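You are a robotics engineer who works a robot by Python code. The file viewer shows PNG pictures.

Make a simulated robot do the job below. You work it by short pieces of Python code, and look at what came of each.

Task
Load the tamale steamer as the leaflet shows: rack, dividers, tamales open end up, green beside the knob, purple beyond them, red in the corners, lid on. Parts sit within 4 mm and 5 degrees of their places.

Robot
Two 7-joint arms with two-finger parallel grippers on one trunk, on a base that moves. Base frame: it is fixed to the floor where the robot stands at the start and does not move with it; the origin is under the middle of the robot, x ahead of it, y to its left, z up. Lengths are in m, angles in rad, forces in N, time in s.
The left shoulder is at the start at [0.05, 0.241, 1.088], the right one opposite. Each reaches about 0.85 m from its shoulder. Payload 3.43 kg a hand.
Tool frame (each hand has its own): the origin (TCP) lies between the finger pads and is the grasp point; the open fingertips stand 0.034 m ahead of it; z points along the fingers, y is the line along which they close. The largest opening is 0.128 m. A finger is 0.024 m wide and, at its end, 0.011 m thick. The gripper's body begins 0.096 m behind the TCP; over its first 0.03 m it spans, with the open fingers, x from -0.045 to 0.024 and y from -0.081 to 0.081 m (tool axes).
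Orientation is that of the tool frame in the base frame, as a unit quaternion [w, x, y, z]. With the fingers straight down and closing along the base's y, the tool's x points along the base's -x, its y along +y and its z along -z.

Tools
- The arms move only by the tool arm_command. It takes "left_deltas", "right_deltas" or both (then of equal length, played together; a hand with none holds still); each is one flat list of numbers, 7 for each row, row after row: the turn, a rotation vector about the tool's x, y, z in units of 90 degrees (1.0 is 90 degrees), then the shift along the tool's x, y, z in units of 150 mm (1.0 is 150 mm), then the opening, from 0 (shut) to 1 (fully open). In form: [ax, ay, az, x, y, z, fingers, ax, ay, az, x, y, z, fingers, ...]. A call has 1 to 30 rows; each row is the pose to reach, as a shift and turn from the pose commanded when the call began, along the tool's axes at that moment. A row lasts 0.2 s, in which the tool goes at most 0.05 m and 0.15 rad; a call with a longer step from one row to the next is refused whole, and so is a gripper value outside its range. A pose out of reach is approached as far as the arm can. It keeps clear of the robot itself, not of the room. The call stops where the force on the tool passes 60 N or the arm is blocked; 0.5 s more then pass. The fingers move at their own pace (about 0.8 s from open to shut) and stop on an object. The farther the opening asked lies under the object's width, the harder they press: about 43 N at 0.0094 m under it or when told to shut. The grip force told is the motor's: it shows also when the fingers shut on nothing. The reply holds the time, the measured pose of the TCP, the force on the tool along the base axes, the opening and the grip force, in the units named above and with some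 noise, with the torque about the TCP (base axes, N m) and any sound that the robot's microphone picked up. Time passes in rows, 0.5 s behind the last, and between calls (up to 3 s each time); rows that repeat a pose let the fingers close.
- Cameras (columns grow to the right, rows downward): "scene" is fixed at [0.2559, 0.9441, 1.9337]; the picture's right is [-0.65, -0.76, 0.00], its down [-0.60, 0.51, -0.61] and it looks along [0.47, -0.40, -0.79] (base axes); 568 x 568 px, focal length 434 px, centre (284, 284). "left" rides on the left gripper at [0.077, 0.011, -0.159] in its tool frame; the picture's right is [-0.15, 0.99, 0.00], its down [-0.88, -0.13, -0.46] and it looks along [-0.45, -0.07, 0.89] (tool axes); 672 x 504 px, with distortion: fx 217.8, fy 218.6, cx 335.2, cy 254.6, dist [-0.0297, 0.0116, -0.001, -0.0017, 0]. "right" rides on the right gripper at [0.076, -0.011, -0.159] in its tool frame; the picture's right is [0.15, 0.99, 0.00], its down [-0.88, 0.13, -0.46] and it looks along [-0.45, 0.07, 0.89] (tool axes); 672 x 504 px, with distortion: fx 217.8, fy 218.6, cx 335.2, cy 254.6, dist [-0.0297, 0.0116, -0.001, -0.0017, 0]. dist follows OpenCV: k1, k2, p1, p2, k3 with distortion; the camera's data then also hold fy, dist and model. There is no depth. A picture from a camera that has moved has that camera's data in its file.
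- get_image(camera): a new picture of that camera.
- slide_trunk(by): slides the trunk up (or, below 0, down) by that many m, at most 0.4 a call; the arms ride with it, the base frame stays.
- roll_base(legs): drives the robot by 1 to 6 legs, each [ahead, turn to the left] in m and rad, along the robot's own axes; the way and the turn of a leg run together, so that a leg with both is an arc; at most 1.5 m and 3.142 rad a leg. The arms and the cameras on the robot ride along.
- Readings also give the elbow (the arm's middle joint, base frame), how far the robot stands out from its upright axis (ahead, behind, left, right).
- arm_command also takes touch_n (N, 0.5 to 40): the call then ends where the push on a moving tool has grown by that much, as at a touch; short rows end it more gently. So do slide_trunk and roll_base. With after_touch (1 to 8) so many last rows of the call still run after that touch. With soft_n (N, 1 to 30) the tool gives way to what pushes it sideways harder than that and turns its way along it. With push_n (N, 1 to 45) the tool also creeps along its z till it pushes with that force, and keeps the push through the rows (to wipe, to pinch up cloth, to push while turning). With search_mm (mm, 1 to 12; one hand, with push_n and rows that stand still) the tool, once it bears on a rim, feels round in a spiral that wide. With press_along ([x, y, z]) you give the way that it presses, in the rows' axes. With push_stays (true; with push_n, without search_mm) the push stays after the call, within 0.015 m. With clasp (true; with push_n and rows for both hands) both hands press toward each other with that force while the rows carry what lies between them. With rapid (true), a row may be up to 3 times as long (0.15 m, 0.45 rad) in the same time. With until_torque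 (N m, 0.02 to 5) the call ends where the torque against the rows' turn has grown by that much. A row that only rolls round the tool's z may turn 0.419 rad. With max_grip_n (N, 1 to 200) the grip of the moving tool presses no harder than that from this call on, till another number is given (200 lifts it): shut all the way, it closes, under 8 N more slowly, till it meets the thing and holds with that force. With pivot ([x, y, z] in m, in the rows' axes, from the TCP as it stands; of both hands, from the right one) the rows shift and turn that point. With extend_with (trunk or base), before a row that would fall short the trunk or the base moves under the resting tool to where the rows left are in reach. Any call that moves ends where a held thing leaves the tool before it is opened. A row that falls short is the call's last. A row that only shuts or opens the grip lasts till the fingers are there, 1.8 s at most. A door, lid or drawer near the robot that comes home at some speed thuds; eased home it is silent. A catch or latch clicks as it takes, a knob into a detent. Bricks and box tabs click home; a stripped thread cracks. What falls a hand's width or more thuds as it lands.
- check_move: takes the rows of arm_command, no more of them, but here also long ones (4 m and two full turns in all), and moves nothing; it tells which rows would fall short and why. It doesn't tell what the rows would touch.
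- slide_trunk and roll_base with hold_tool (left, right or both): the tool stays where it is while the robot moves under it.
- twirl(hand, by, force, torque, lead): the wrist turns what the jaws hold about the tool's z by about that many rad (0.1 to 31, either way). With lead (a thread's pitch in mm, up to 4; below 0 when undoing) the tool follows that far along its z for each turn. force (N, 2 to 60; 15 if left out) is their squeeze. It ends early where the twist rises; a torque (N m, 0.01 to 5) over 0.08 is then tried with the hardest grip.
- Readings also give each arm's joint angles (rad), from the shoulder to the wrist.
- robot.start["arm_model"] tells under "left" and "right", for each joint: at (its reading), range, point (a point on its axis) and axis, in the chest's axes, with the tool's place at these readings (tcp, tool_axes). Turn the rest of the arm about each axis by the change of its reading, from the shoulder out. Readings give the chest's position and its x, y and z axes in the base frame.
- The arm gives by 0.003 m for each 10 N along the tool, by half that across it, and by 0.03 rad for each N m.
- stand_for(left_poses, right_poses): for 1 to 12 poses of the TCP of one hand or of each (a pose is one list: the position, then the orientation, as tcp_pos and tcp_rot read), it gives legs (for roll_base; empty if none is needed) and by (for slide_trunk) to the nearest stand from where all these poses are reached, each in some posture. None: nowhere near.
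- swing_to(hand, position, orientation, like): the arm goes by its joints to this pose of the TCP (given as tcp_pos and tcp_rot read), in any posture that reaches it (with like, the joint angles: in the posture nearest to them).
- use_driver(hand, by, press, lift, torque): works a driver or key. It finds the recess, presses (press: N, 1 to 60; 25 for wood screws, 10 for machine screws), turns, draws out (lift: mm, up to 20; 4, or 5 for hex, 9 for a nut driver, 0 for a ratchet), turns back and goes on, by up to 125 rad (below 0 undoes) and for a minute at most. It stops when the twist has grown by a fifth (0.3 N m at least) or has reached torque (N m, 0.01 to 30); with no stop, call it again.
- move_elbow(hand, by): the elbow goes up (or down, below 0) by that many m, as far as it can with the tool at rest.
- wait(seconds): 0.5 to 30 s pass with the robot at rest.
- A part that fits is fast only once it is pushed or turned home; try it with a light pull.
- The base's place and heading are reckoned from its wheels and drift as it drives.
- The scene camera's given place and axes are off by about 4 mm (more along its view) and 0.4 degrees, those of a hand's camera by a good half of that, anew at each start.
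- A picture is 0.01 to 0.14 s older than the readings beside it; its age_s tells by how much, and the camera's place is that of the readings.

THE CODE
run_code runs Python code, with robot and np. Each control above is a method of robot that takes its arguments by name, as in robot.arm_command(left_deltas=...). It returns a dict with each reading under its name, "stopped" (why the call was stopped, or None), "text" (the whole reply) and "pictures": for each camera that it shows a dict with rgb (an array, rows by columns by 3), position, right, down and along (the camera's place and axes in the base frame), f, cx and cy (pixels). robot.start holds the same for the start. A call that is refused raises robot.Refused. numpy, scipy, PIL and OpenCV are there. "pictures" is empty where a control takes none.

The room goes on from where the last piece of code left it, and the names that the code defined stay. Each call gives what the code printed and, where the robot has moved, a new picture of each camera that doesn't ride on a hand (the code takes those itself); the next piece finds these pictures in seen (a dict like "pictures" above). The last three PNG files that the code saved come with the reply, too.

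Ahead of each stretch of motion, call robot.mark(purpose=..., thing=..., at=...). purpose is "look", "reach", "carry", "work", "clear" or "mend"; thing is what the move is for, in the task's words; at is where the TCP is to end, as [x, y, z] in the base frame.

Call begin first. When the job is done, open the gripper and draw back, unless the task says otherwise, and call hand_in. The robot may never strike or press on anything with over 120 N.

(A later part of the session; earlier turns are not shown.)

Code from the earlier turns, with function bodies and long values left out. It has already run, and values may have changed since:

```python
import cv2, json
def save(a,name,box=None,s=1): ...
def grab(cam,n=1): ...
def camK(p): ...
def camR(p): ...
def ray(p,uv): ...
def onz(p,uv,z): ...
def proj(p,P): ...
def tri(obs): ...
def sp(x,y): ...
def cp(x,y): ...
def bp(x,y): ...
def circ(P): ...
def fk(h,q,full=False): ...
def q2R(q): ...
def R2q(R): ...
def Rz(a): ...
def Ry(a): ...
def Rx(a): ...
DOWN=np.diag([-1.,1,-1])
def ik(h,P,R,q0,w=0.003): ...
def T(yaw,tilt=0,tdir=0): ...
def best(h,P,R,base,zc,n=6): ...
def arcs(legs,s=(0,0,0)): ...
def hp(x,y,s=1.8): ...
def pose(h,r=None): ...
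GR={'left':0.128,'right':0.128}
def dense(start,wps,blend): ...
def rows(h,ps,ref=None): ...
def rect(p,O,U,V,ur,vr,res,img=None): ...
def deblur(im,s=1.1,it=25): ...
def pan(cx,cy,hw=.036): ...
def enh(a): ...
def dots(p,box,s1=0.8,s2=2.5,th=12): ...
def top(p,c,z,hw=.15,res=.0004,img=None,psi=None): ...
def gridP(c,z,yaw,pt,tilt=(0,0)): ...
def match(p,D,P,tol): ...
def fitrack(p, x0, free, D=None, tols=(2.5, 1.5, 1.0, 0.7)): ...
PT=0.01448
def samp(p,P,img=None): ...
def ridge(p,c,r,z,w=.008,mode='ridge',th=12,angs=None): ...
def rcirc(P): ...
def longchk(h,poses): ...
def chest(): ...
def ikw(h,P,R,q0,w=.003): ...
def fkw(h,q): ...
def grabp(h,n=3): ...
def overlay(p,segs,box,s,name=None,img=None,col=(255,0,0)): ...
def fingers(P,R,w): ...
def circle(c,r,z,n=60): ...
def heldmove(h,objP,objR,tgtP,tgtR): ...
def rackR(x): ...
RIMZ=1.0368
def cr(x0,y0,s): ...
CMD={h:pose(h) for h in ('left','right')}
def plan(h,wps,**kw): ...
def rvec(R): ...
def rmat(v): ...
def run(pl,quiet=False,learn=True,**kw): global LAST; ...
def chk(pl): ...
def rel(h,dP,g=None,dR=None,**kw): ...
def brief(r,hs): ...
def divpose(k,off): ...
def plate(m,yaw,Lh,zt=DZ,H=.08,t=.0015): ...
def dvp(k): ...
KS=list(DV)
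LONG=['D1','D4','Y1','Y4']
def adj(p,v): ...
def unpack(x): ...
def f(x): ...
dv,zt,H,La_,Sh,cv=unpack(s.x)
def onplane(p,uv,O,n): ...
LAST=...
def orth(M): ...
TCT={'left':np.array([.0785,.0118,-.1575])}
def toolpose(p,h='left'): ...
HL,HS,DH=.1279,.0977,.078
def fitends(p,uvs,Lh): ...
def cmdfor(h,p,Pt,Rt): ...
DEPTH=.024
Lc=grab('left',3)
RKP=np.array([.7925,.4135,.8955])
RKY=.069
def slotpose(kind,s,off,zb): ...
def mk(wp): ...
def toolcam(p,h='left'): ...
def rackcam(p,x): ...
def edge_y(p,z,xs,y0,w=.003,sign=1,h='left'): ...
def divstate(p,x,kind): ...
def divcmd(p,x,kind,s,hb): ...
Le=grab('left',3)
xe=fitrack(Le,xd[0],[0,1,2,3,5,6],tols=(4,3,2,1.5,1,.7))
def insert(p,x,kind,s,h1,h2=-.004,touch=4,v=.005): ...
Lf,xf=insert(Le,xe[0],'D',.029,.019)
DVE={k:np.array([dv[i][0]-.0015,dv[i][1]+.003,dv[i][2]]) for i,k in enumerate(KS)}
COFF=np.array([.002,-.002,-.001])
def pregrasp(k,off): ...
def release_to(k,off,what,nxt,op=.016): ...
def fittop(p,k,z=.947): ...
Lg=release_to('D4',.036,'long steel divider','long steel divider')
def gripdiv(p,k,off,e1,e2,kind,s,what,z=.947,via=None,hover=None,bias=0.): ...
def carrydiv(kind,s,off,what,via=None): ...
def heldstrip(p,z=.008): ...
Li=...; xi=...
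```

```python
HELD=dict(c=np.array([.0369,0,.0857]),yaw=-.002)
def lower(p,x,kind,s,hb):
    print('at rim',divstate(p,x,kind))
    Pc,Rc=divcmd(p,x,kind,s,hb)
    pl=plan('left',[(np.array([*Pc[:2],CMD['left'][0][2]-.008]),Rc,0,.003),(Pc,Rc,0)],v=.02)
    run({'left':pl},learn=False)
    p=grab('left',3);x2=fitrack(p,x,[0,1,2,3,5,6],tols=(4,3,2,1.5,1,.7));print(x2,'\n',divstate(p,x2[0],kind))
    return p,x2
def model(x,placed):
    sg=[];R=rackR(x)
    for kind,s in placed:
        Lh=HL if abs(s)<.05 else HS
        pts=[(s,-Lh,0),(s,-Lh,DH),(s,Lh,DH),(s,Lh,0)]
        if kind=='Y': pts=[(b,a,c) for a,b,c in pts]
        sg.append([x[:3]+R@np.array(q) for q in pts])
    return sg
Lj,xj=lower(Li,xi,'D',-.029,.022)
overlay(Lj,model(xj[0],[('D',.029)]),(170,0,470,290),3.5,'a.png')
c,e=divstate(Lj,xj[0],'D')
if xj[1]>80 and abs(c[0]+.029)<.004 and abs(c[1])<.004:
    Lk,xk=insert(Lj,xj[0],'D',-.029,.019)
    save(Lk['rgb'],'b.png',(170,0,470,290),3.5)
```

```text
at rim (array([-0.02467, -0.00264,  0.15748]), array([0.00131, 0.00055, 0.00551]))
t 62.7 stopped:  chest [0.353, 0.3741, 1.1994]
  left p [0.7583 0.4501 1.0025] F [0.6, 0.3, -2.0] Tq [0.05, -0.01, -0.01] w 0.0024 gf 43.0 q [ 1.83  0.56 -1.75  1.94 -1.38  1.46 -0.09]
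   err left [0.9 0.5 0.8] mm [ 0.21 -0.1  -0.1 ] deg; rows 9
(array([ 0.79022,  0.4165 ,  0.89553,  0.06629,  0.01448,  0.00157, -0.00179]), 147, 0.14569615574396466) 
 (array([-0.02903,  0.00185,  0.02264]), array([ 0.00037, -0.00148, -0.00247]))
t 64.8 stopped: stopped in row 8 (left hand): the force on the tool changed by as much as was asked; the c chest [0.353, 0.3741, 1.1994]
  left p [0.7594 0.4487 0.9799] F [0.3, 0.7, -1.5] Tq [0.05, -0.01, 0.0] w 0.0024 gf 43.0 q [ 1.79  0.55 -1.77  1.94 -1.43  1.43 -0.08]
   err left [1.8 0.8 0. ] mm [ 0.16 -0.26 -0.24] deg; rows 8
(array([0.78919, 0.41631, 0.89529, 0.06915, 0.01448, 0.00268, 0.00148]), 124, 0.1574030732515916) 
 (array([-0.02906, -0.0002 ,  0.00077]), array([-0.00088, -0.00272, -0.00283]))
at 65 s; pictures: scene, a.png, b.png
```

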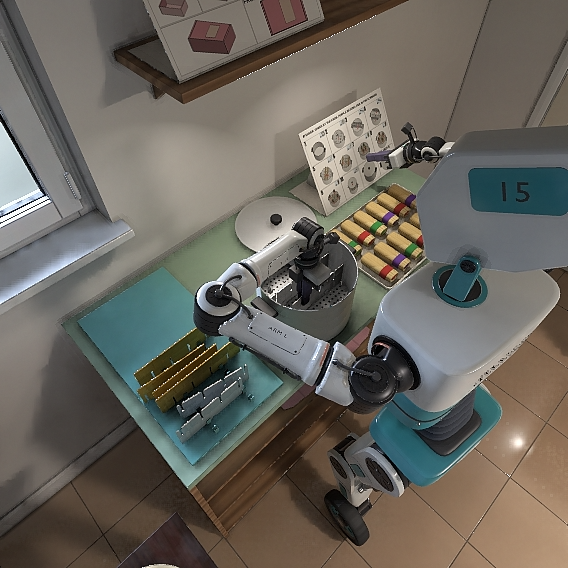

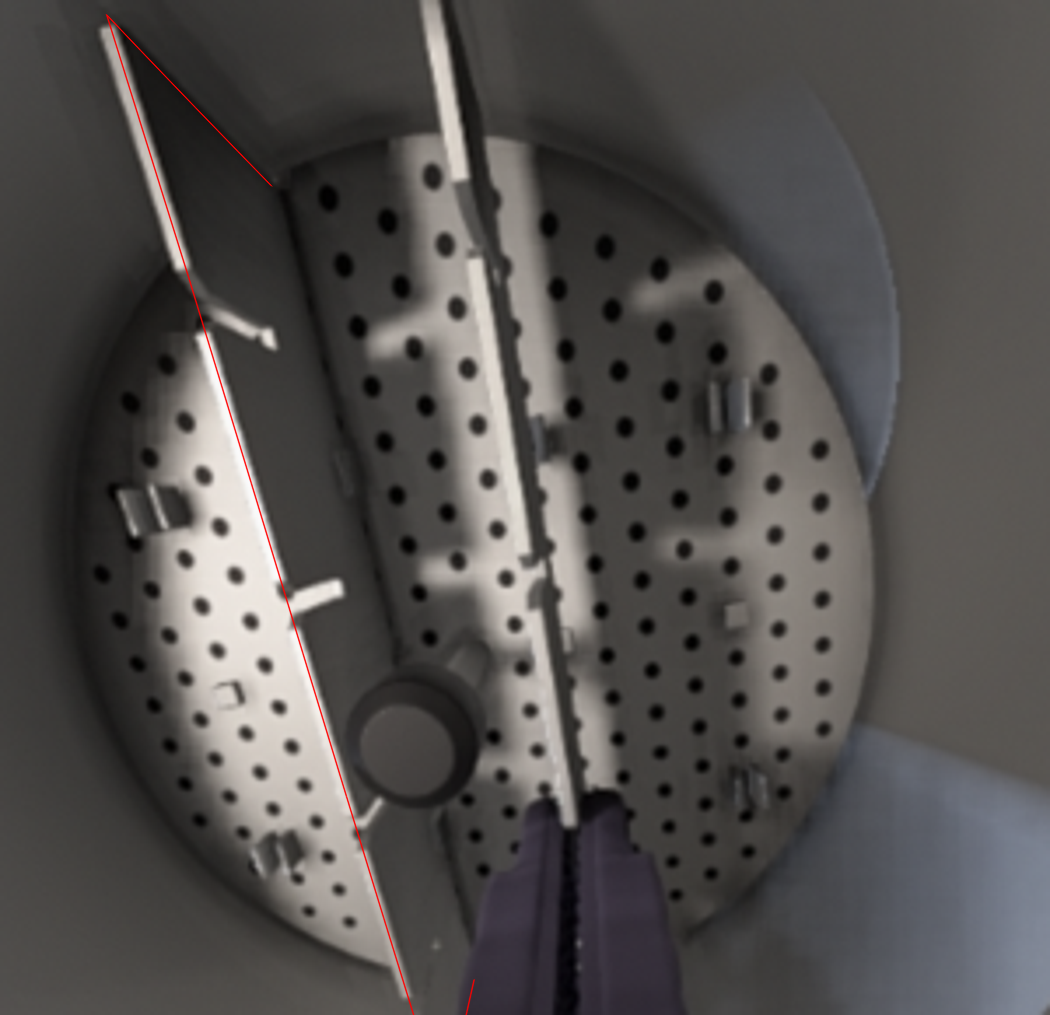

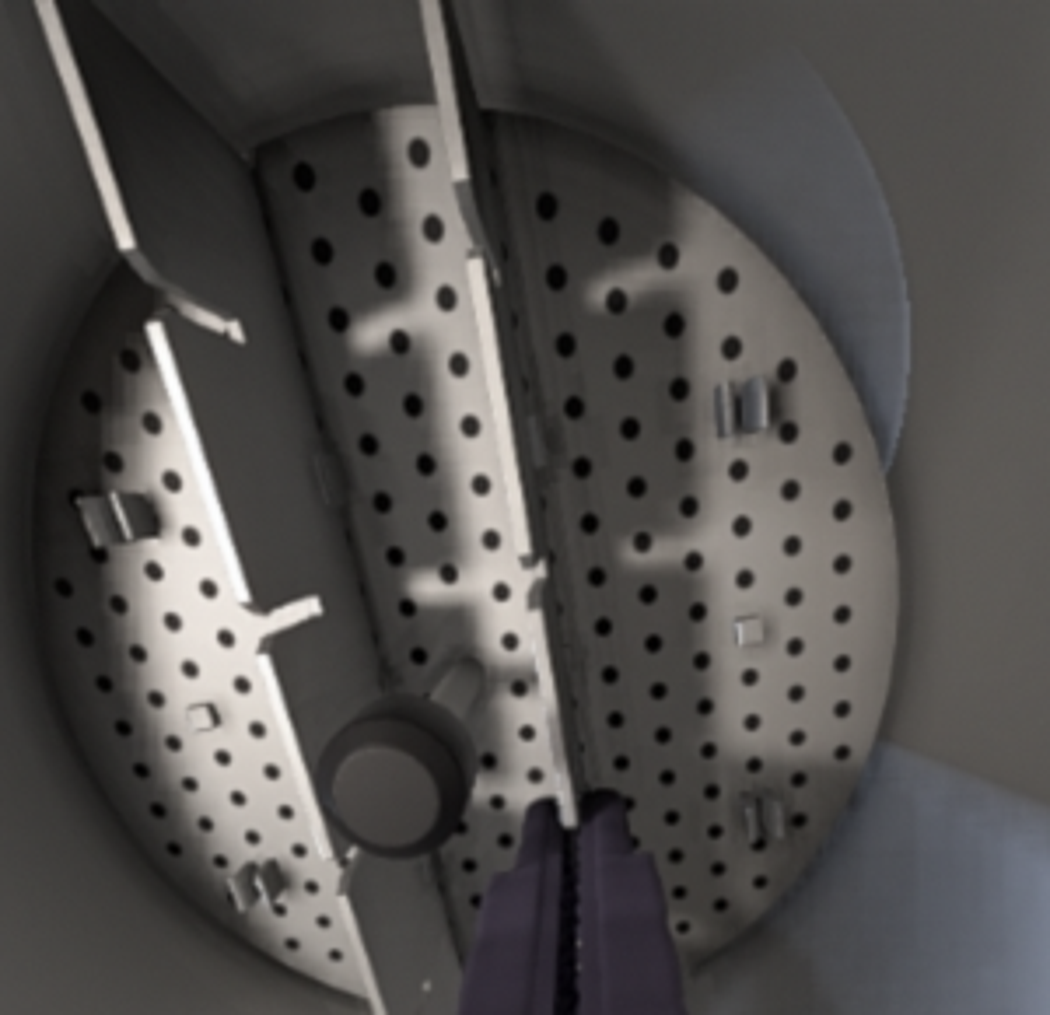

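```python
Lm=release_to('D3',0.,'long steel divider','short steel divider')
save(fittop(Lm,'D3'),'a.png');save(Lm['rgb'],'l.png',None,1.8)
```

```text
t 68.6 stopped:  chest [0.3531, 0.3747, 1.199]
  left p [0.7155 0.7869 0.9945] F [-0.1, 0.1, 1.0] Tq [-0.01, 0.02, -0.01] w 0.0165 gf 0.0 q [ 1.82  1.6  -1.71  2.06 -1.52  1.67 -1.14]
   err left [-0.3 -0.6 -1.5] mm [-0.09 -0.24 -0.16] deg; rows 14
at 69 s; pictures: scene, a.png, l.png
```

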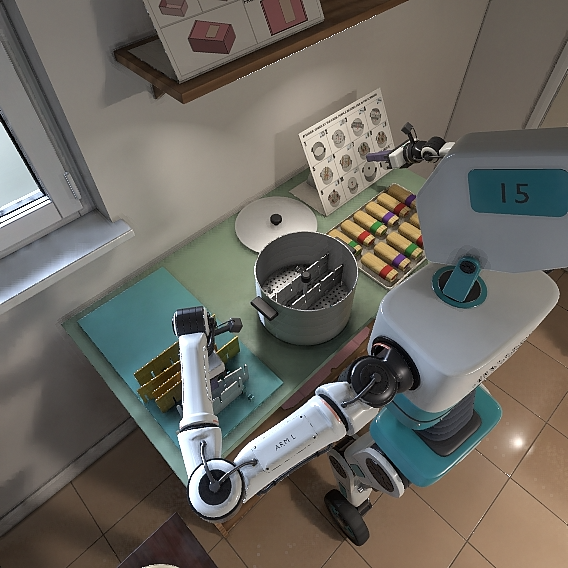

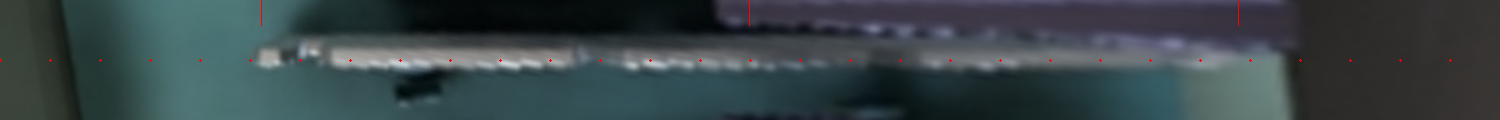

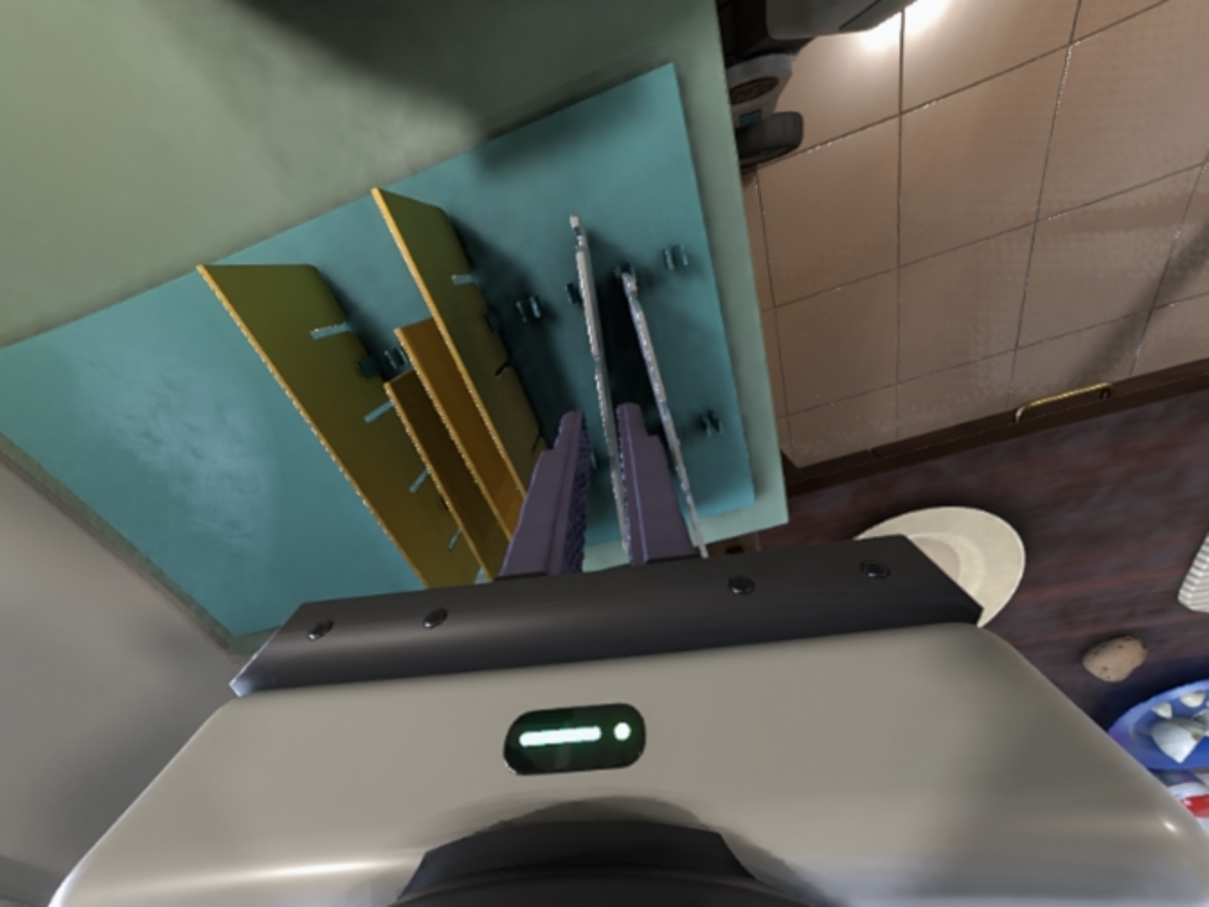

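```python
Lh_=gripdiv(Lm,'D3',0.,(259,57),(1236,58),'D',.087,'short steel divider')
if 0.0015<LAST['left_grip_width']<.004:
    P=CMD['left'][0]
    Li,xi=carrydiv('D',.087,0.,'short steel divider',via=[(P[0],P[1],1.07,.02,0),(.78,.76,1.10,.04,.4),(.83,.67,1.158,.05,.8)])
    save(heldstrip(Li),'a.png');overlay(Li,model(xi,[('D',.029),('D',-.029)]),(200,0,540,320),3.3,'b.png')
```

```text
divider [0.71329 0.78901 0.947  ] -0.0973610216935499
t 70.6 stopped:  chest [0.3531, 0.3748, 1.199]
  left p [0.7151 0.7876 0.9565] F [0.0, -0.2, -0.2] Tq [-0.03, -0.02, -0.03] w 0.0023 gf 42.7 q [ 1.74  1.61 -1.76  2.07 -1.58  1.57 -1.13]
   err left [ 0.8  0.1 -0.2] mm [0.13 0.23 0.19] deg; rows 6
t 74.9 stopped:  chest [0.3526, 0.3745, 1.2017]
  left p [0.8814 0.4197 1.1383] F [0.5, 0.3, -1.0] Tq [0.02, 0.01, 0.01] w 0.0023 gf 43.4 q [ 1.96  0.26 -1.65  1.17 -1.23  1.74 -0.52]
   err left [2.1 0.2 1.5] mm [-0.32 -0.01  0.18] deg; rows 19
(array([0.79073, 0.41584, 0.89648, 0.06917, 0.01448, 0.0018 , 0.0032 ]), 160, 0.13868478155117517)
at 75 s; pictures: scene, a.png, b.png
```

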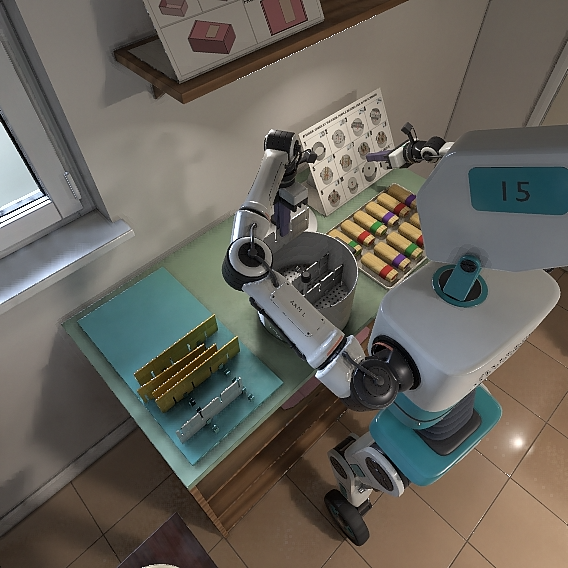

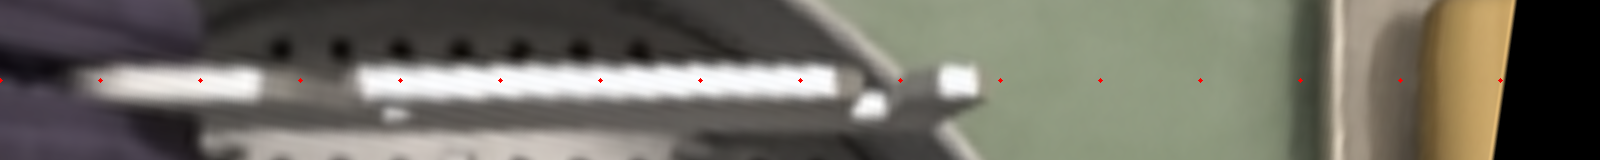

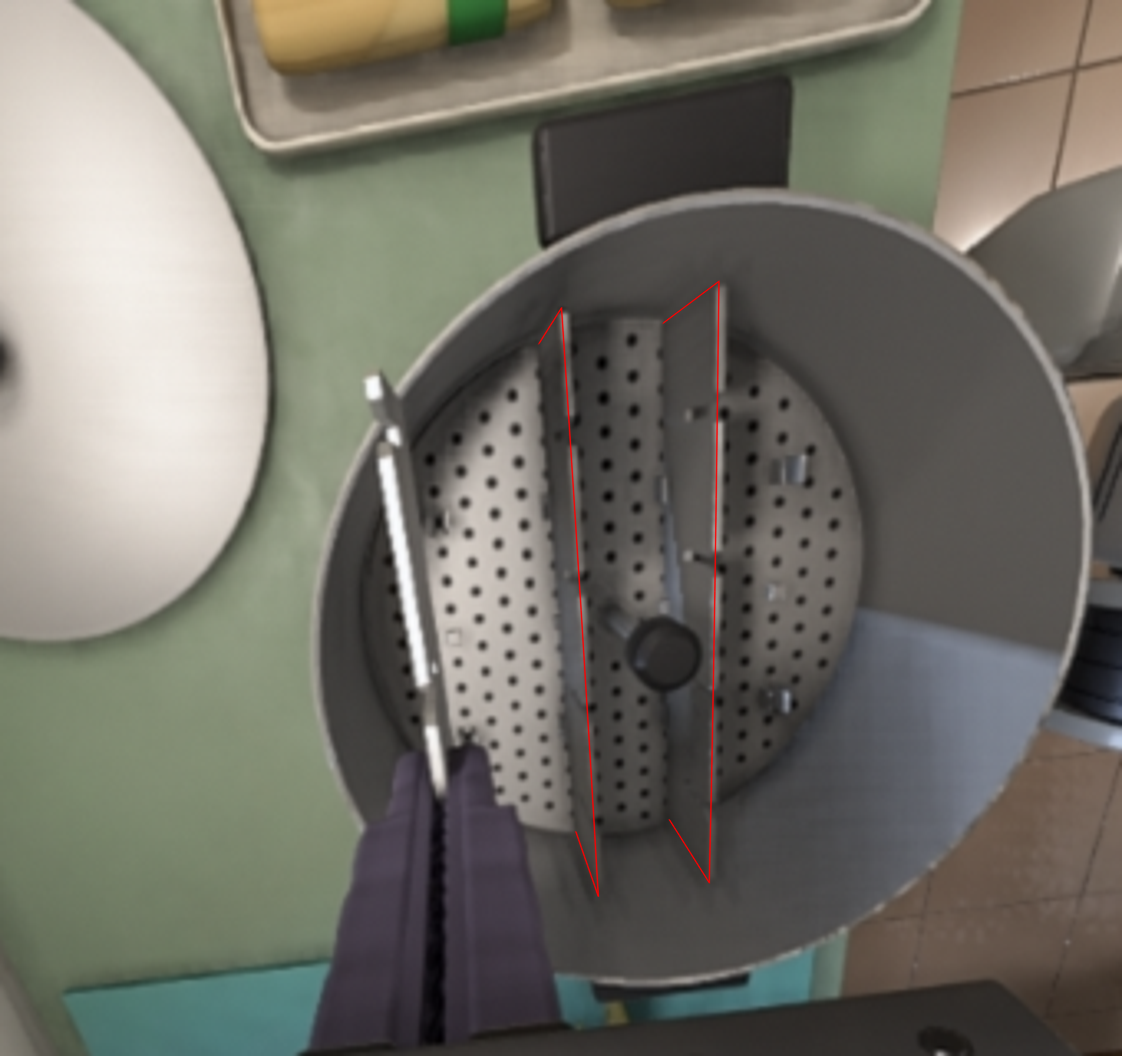

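```python
def gam(a,g=.6): return np.clip(a/255,0,1)**g*255
def face(rc,s,kind='D',res=.0002,zr=(-.092,.012)):
    O,U=([s,0,0],[0,1,0]) if kind=='D' else ([0,s,0],[1,0,0])
    im=gam(rect(rc,O,U,[0,0,-1],(-.14,.14),zr,res)).astype(np.uint8).copy()
    for z in (0,.04,.08):
        for u in np.arange(-.116,.12,.029): cv2.circle(im,(int((u+.14)/res),int((-z-zr[0])/res)),2,(255,0,0),-1)
    return im
a=face(rackcam(Lk,xk),.0275);b=face(rackcam(Li,xi),-.0275)
e=DVE['D4'];xm=np.array([e[0]-.0014,e[1],.867,e[2],0,0,0])
c=face(rackcam(Lc,xm),-.0015)
save(np.vstack([a,b,c]),'a.png')
```

```text
at 75 s; pictures: a.png
```

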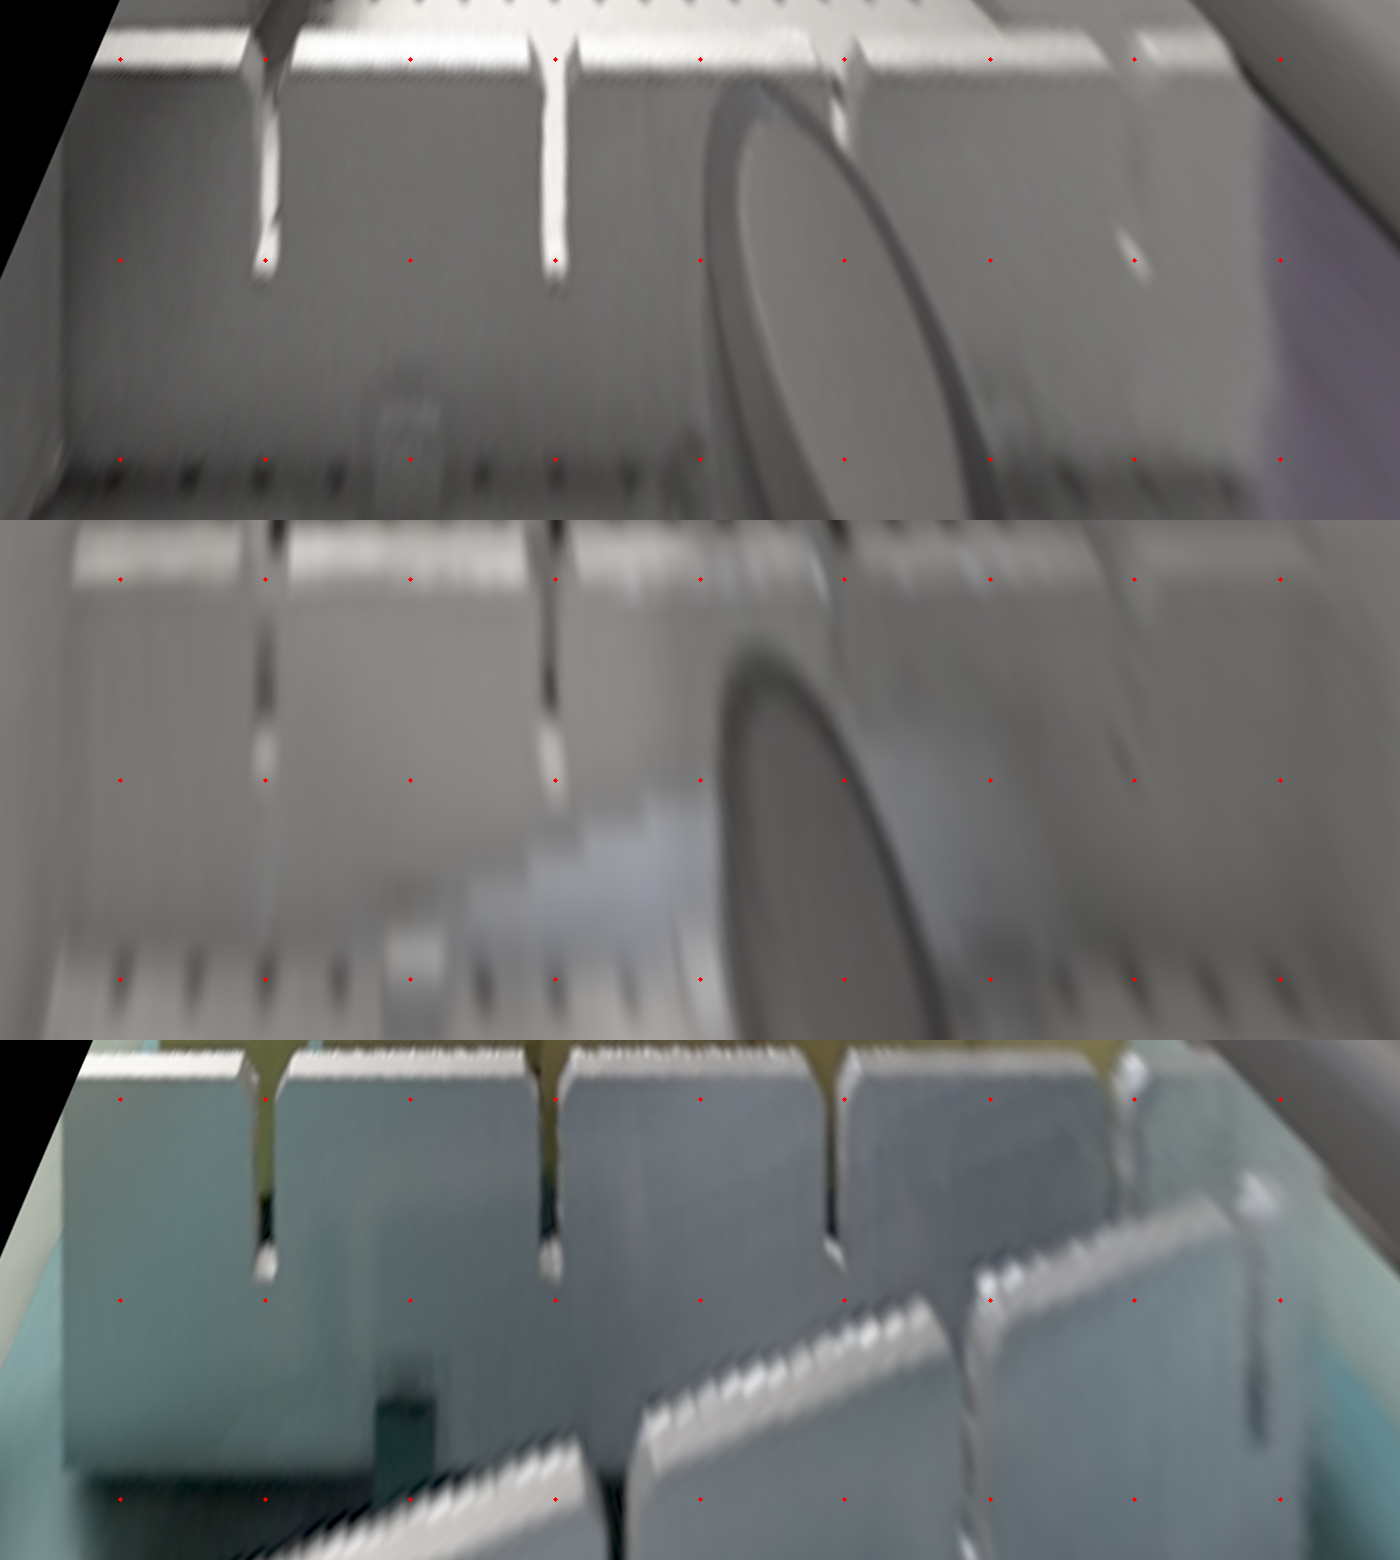

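```python
HL,HS,DH=.1268,.096,.079
HELD=dict(c=np.array([.0018,.0002,.0876]),yaw=-.002)
Lj,xj=lower(Li,xi,'D',.087,.022)
c,e=divstate(Lj,xj[0],'D')
if xj[1]>60 and abs(c[0]-.087)<.004 and abs(c[1])<.004:
    Lk,xk=insert(Lj,xj[0],'D',.087,.019)
    overlay(Lk,model(xk,[('D',.029),('D',-.029)]),(220,0,560,320),3.3,'b.png')
```

```text
at rim (array([ 0.09028, -0.00131,  0.15733]), array([-0.00689, -0.00287,  0.0048 ]))
t 77.0 stopped:  chest [0.3537, 0.3744, 1.2005]
  left p [0.8775 0.4215 1.0015] F [-0.1, 0.3, -1.6] Tq [0.02, -0.01, -0.04] w 0.0023 gf 43.2 q [ 1.78  0.32 -1.76  1.36 -1.36  1.5  -0.44]
   err left [ 0.9  1.2 -0.6] mm [ 0.2  -0.17 -0.08] deg; rows 9
(array([ 0.79034,  0.4164 ,  0.89535,  0.06918,  0.01448, -0.00009,  0.0042 ]), 112, 0.12961396834733843) 
 (array([0.08721, 0.00113, 0.02084]), array([ 0.00832, -0.00109, -0.00411]))
t 79.2 stopped: stopped in row 8 (left hand): the force on the tool changed by as much as was asked; the c chest [0.3535, 0.3744, 1.2005]
  left p [0.8771 0.4211 0.9807] F [0.7, -0.2, 0.0] Tq [0.08, -0.03, -0.06] w 0.0023 gf 43.4 q [ 1.74  0.32 -1.78  1.36 -1.38  1.46 -0.43]
   err left [ 0.6  1.2 -0. ] mm [0.42 0.2  0.16] deg; rows 8
(array([0.78898, 0.41676, 0.89645, 0.07059, 0.01448, 0.00104, 0.00393]), 105, 0.14157132400259936) 
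 (array([ 0.08684,  0.00029, -0.00011]), array([0.00258, 0.00419, 0.00136]))
at 79 s; pictures: scene, b.png
```

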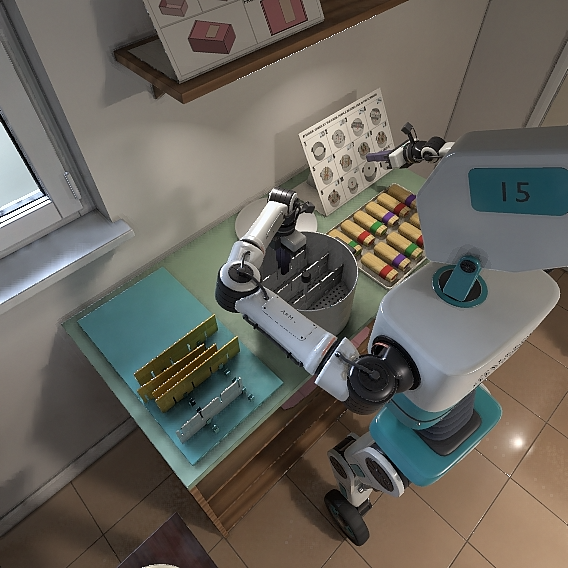

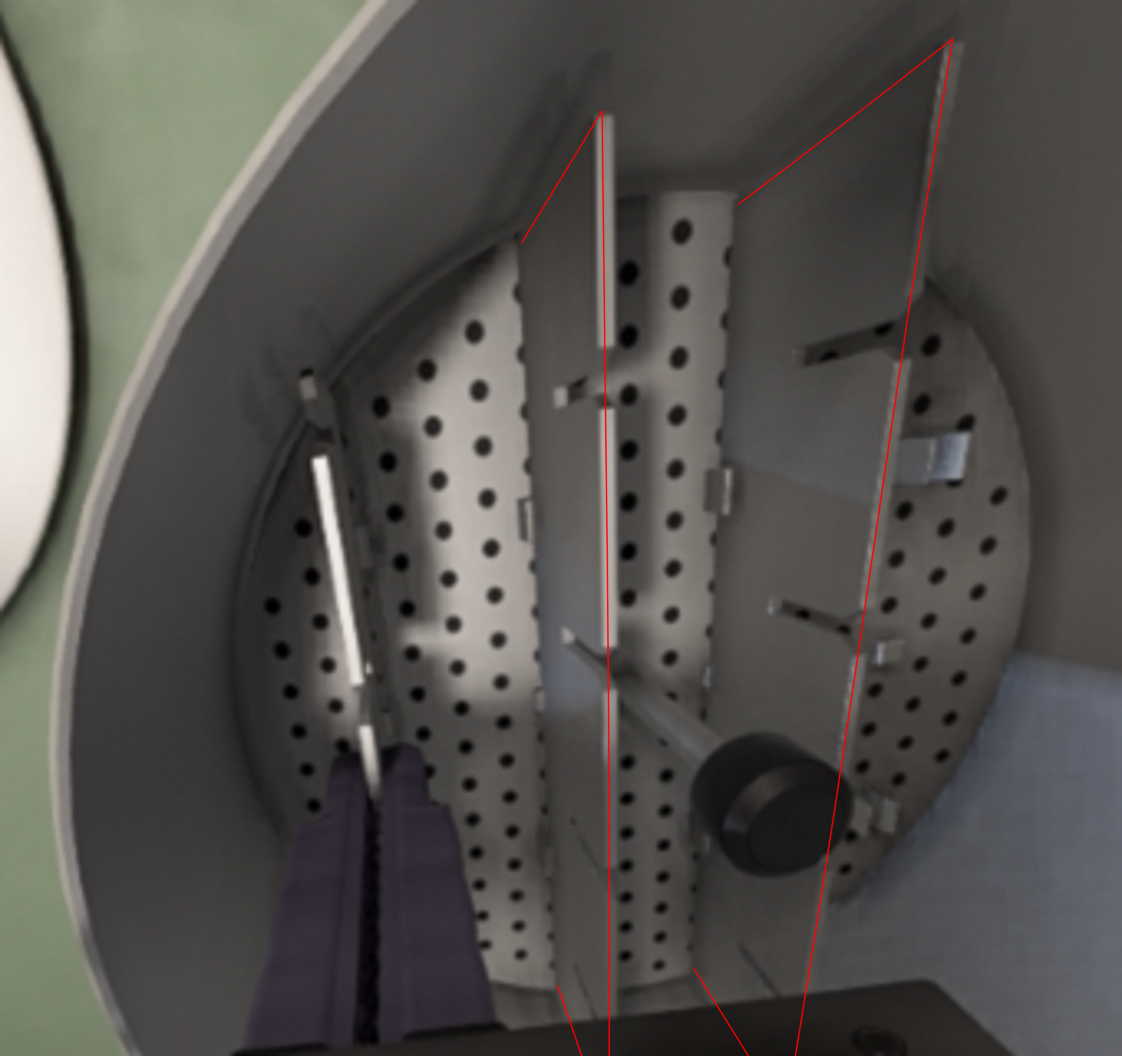

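```python
Lm=release_to('D2',0.,'short steel divider','short steel divider')
save(fittop(Lm,'D2'),'a.png');save(Lm['rgb'],'l.png',None,1.5)
```

```text
t 83.7 stopped:  chest [0.353, 0.3726, 1.1978]
  left p [0.6786 0.8205 0.9975] F [-0.3, 0.8, 0.7] Tq [0.07, -0.01, 0.01] w 0.0159 gf 0.1 q [ 1.86  1.76 -1.7   2.1  -1.54  1.74 -1.09]
   err left [-2.1  0.2  1.5] mm [-0.01  0.16 -0.23] deg; rows 17
at 84 s; pictures: scene, a.png, l.png
```

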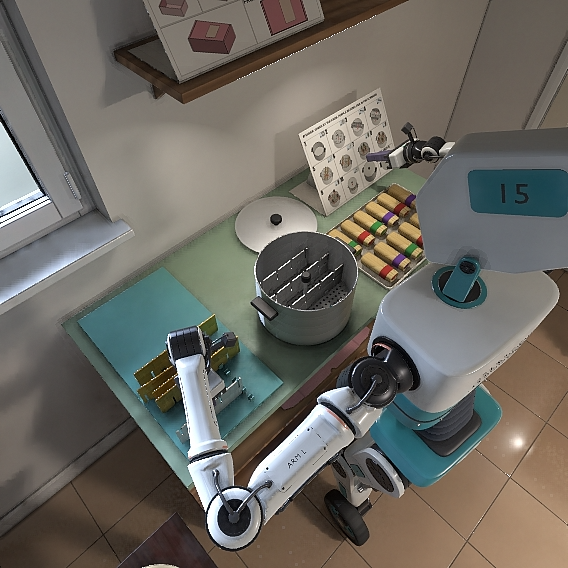

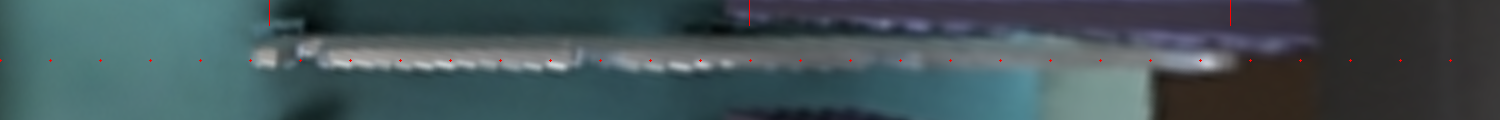

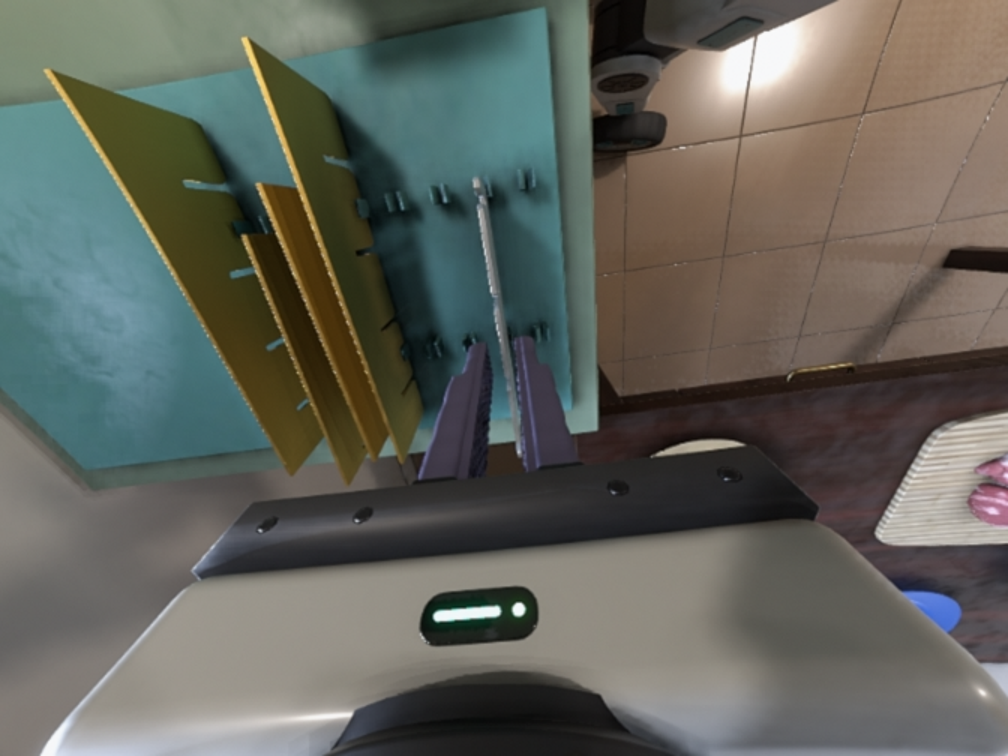

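```python
Lh_=gripdiv(Lm,'D2',0.,(255,57),(1233,62),'D',-.087,'short steel divider')
if 0.0015<LAST['left_grip_width']<.004:
    P=CMD['left'][0]
    Li,xi=carrydiv('D',-.087,0.,'short steel divider',via=[(P[0],P[1],1.065,.02,0),(.745,.76,1.09,.04,.4),(.755,.66,1.158,.05,.8)])
    if Li is not None: save(heldstrip(Li),'a.png');overlay(Li,model(xi,[('D',.029),('D',-.029),('D',.087)]),(100,0,440,320),3.3,'b.png')
```

```text
divider [0.6786  0.81961 0.95086] 0.06829630926701287
t 85.7 stopped:  chest [0.3528, 0.3725, 1.1976]
  left p [0.6799 0.8183 0.9569] F [-2.1, 1.4, 0.9] Tq [-0.01, 0.18, -0.15] w 0.0022 gf 43.1 q [ 1.84  1.77 -1.82  2.12 -1.61  1.61 -1.08]
   err left [0.  0.3 0.3] mm [0.08 0.3  0.01] deg; rows 6
t 89.9 stopped:  chest [0.3539, 0.374, 1.2015]
  left p [0.7082 0.4069 1.1362] F [-0.8, 0.4, -0.2] Tq [0.02, 0.03, -0.03] w 0.0021 gf 43.2 q [ 2.1   0.42 -1.58  1.87 -1.05  1.62  0.03]
   err left [ 2.5 -0.6 -1.6] mm [ 0.01 -0.16  0.5 ] deg; rows 19
(array([0.78894, 0.41596, 0.89478, 0.07129, 0.01448, 0.0019 , 0.0034 ]), 96, 0.1434307635105251)
at 90 s; pictures: scene, a.png, b.png
```

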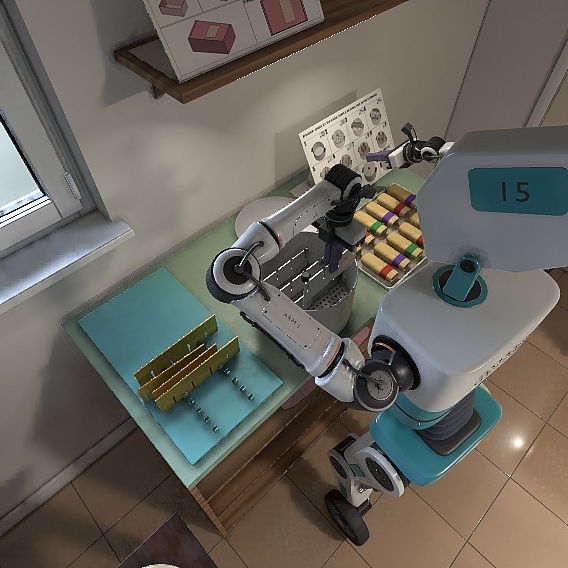

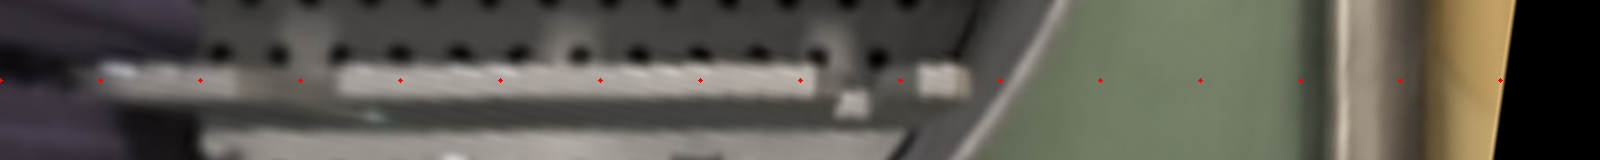

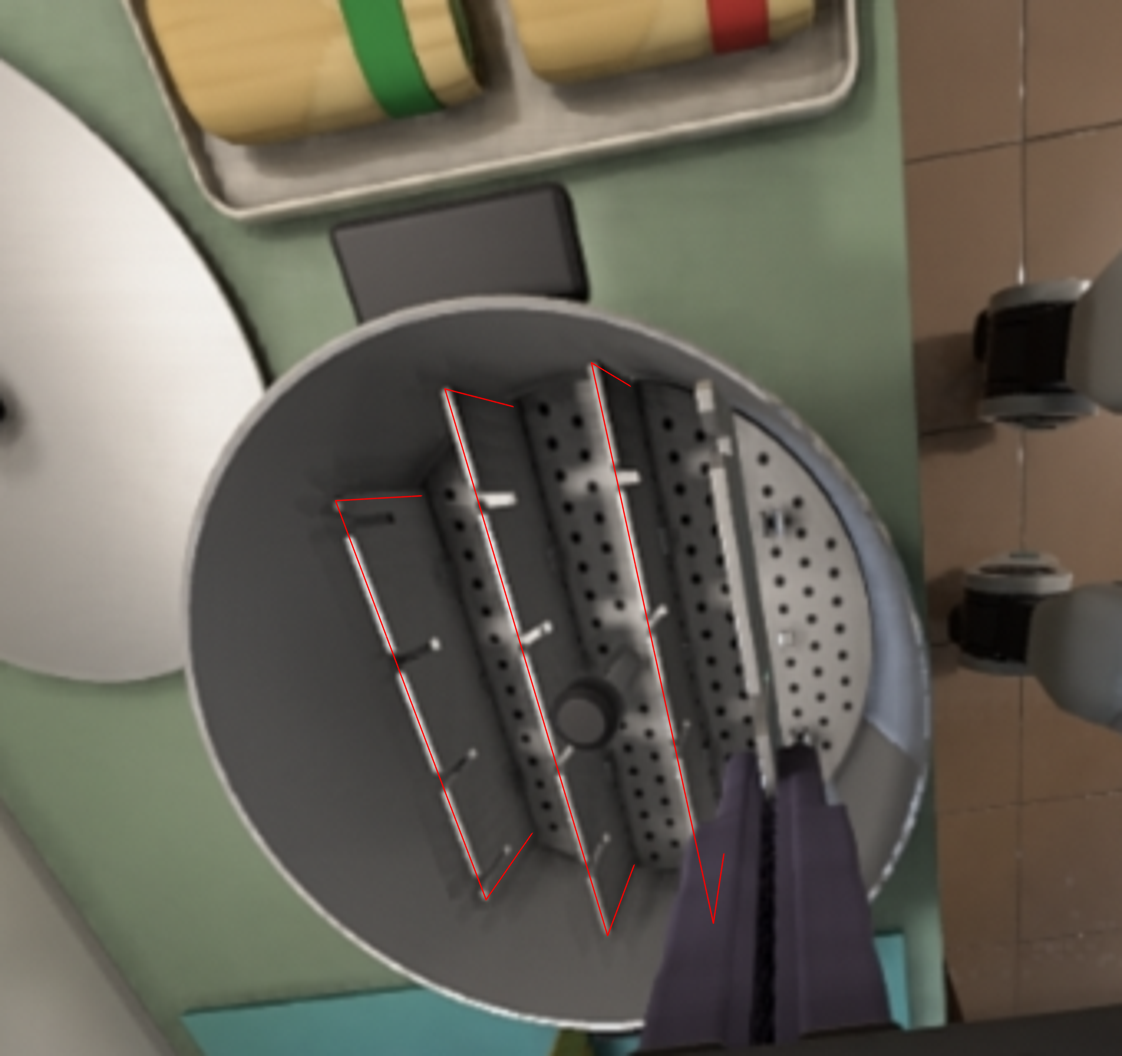

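```python
HELD=dict(c=np.array([-.0002,.0001,.0873]),yaw=-.002)
Lj,xj=lower(Li,xi,'D',-.087,.022)
c,e=divstate(Lj,xj[0],'D')
if xj[1]>45 and abs(c[0]+.087)<.004 and abs(c[1])<.004:
    Lk,xk=insert(Lj,xj[0],'D',-.087,.019)
    overlay(Lk,model(xk,[('D',.029),('D',-.029),('D',.087)]),(100,0,440,320),3.3,'b.png')
```

```text
at rim (array([-0.08202, -0.00002,  0.15594]), array([-0.00212, -0.00189,  0.00663]))
t 92.1 stopped:  chest [0.3539, 0.3738, 1.2019]
  left p [0.7016 0.4093 1.0022] F [-0.1, -0.7, -1.0] Tq [-0.02, 0.01, 0.03] w 0.0021 gf 43.4 q [ 1.9   0.43 -1.78  2.05 -1.33  1.38  0.13]
   err left [ 0.1  2.3 -1. ] mm [-0.11 -0.23  0.09] deg; rows 9
(array([0.78857, 0.41699, 0.89492, 0.07024, 0.01448, 0.00373, 0.00121]), 69, 0.17843191805471612) 
 (array([-0.08789,  0.00187,  0.0215 ]), array([-0.00229, -0.00051, -0.00155]))
t 94.4 stopped: stopped in row 8 (left hand): the force on the tool changed by as much as was asked; the c chest [0.3538, 0.3738, 1.2019]
  left p [0.7052 0.4065 0.9781] F [0.0, 0.1, 0.6] Tq [-0.07, 0.0, 0.0] w 0.0021 gf 42.9 q [ 1.86  0.41 -1.81  2.04 -1.38  1.35  0.13]
   err left [2.7 1.4 0. ] mm [-0.16 -0.02 -0.  ] deg; rows 8
(array([0.789  , 0.416  , 0.89478, 0.07199, 0.01448, 0.0032 , 0.00146]), 62, 0.1594391093089676) 
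 (array([-0.08636, -0.00043, -0.00028]), array([-0.00009,  0.00309, -0.00296]))
at 94 s; pictures: scene, b.png
```

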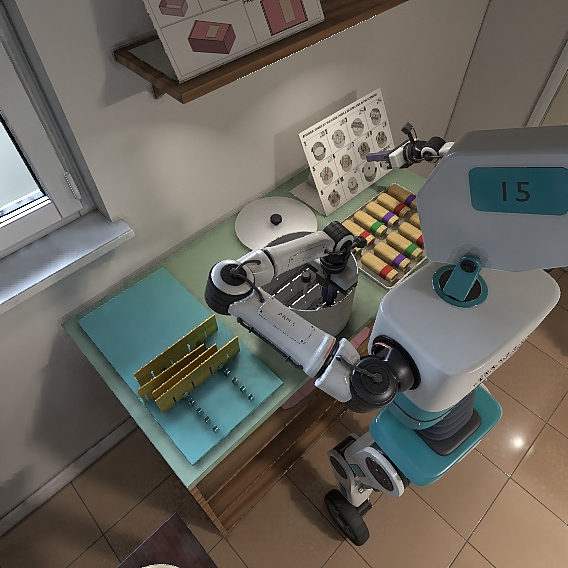

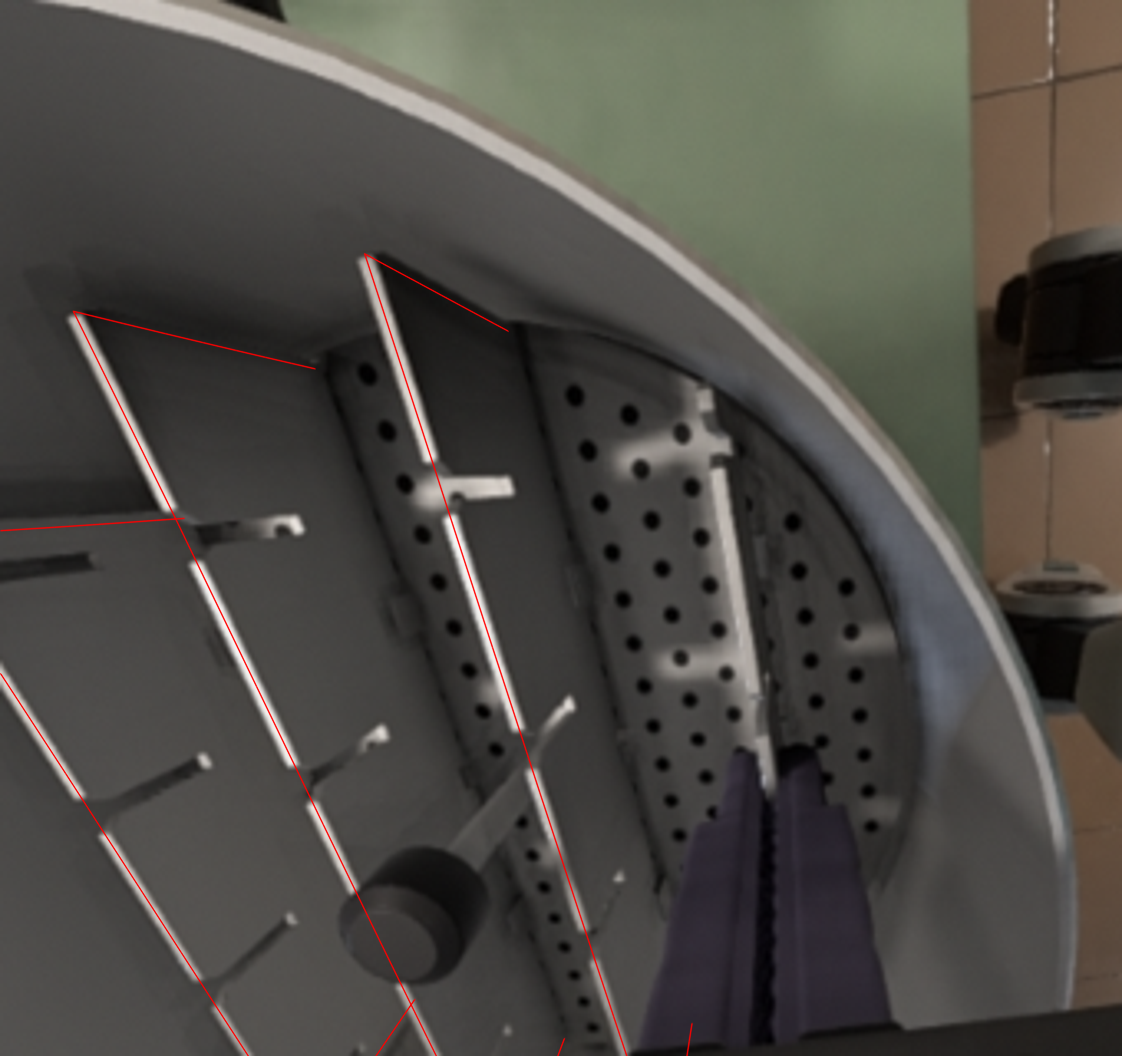

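```python
def slotpose(kind,s,off,zb):
    Rr=Rz(RKY)
    if kind=='D': P=RKP+Rr@[s,off,0];R=Rz(RKY+np.pi/2)@DOWN
    else: P=RKP+Rr@[off,s,0];R=Rz(RKY)@DOWN
    P[2]=zb+DH+.034-DEPTH;return P,R
def divstate(p,x,kind):
    P,R=toolpose(p);Rr=rackR(x);c=Rr.T@(P+R@HELD['c']-x[:3]);Rd=Rr.T@R@Rz(HELD['yaw'])@Ry(HELD.get('pitch',0))
    want=Rz(np.pi/2 if kind=='D' else 0)@DOWN
    return c,rvec(Rd@want.T)
def divcmd(p,x,kind,s,hb):
    Rr=rackR(x);want=Rr@Rz(np.pi/2 if kind=='D' else 0)@DOWN@Ry(-HELD.get('pitch',0))@Rz(-HELD['yaw'])
    c=x[:3]+Rr@([s,0,hb] if kind=='D' else [0,s,hb])
    return cmdfor('left',p,c-want@HELD['c'],want)
RKP=np.array([.7905,.4145,.8955]);RKY=.070
Lm=release_to('Y1',-.058,'short steel divider','long brass divider',op=.013)
save(np.vstack([fittop(Lm,'Y1'),fittop(Lm,'Y2')]),'a.png');save(Lm['rgb'],'l.png',None,1.5)
```

```text
t 98.1 stopped:  chest [0.3545, 0.3739, 1.1974]
  left p [0.783  0.7311 0.9988] F [0.9, 0.1, -0.3] Tq [0.0, 0.01, 0.0] w 0.0129 gf 0.1 q [ 1.9   1.3  -1.83  1.9  -1.47  1.6  -0.84]
   err left [-0.7  1.9  2.8] mm [0.16 0.17 0.13] deg; rows 14
at 98 s; pictures: scene, a.png, l.png
```

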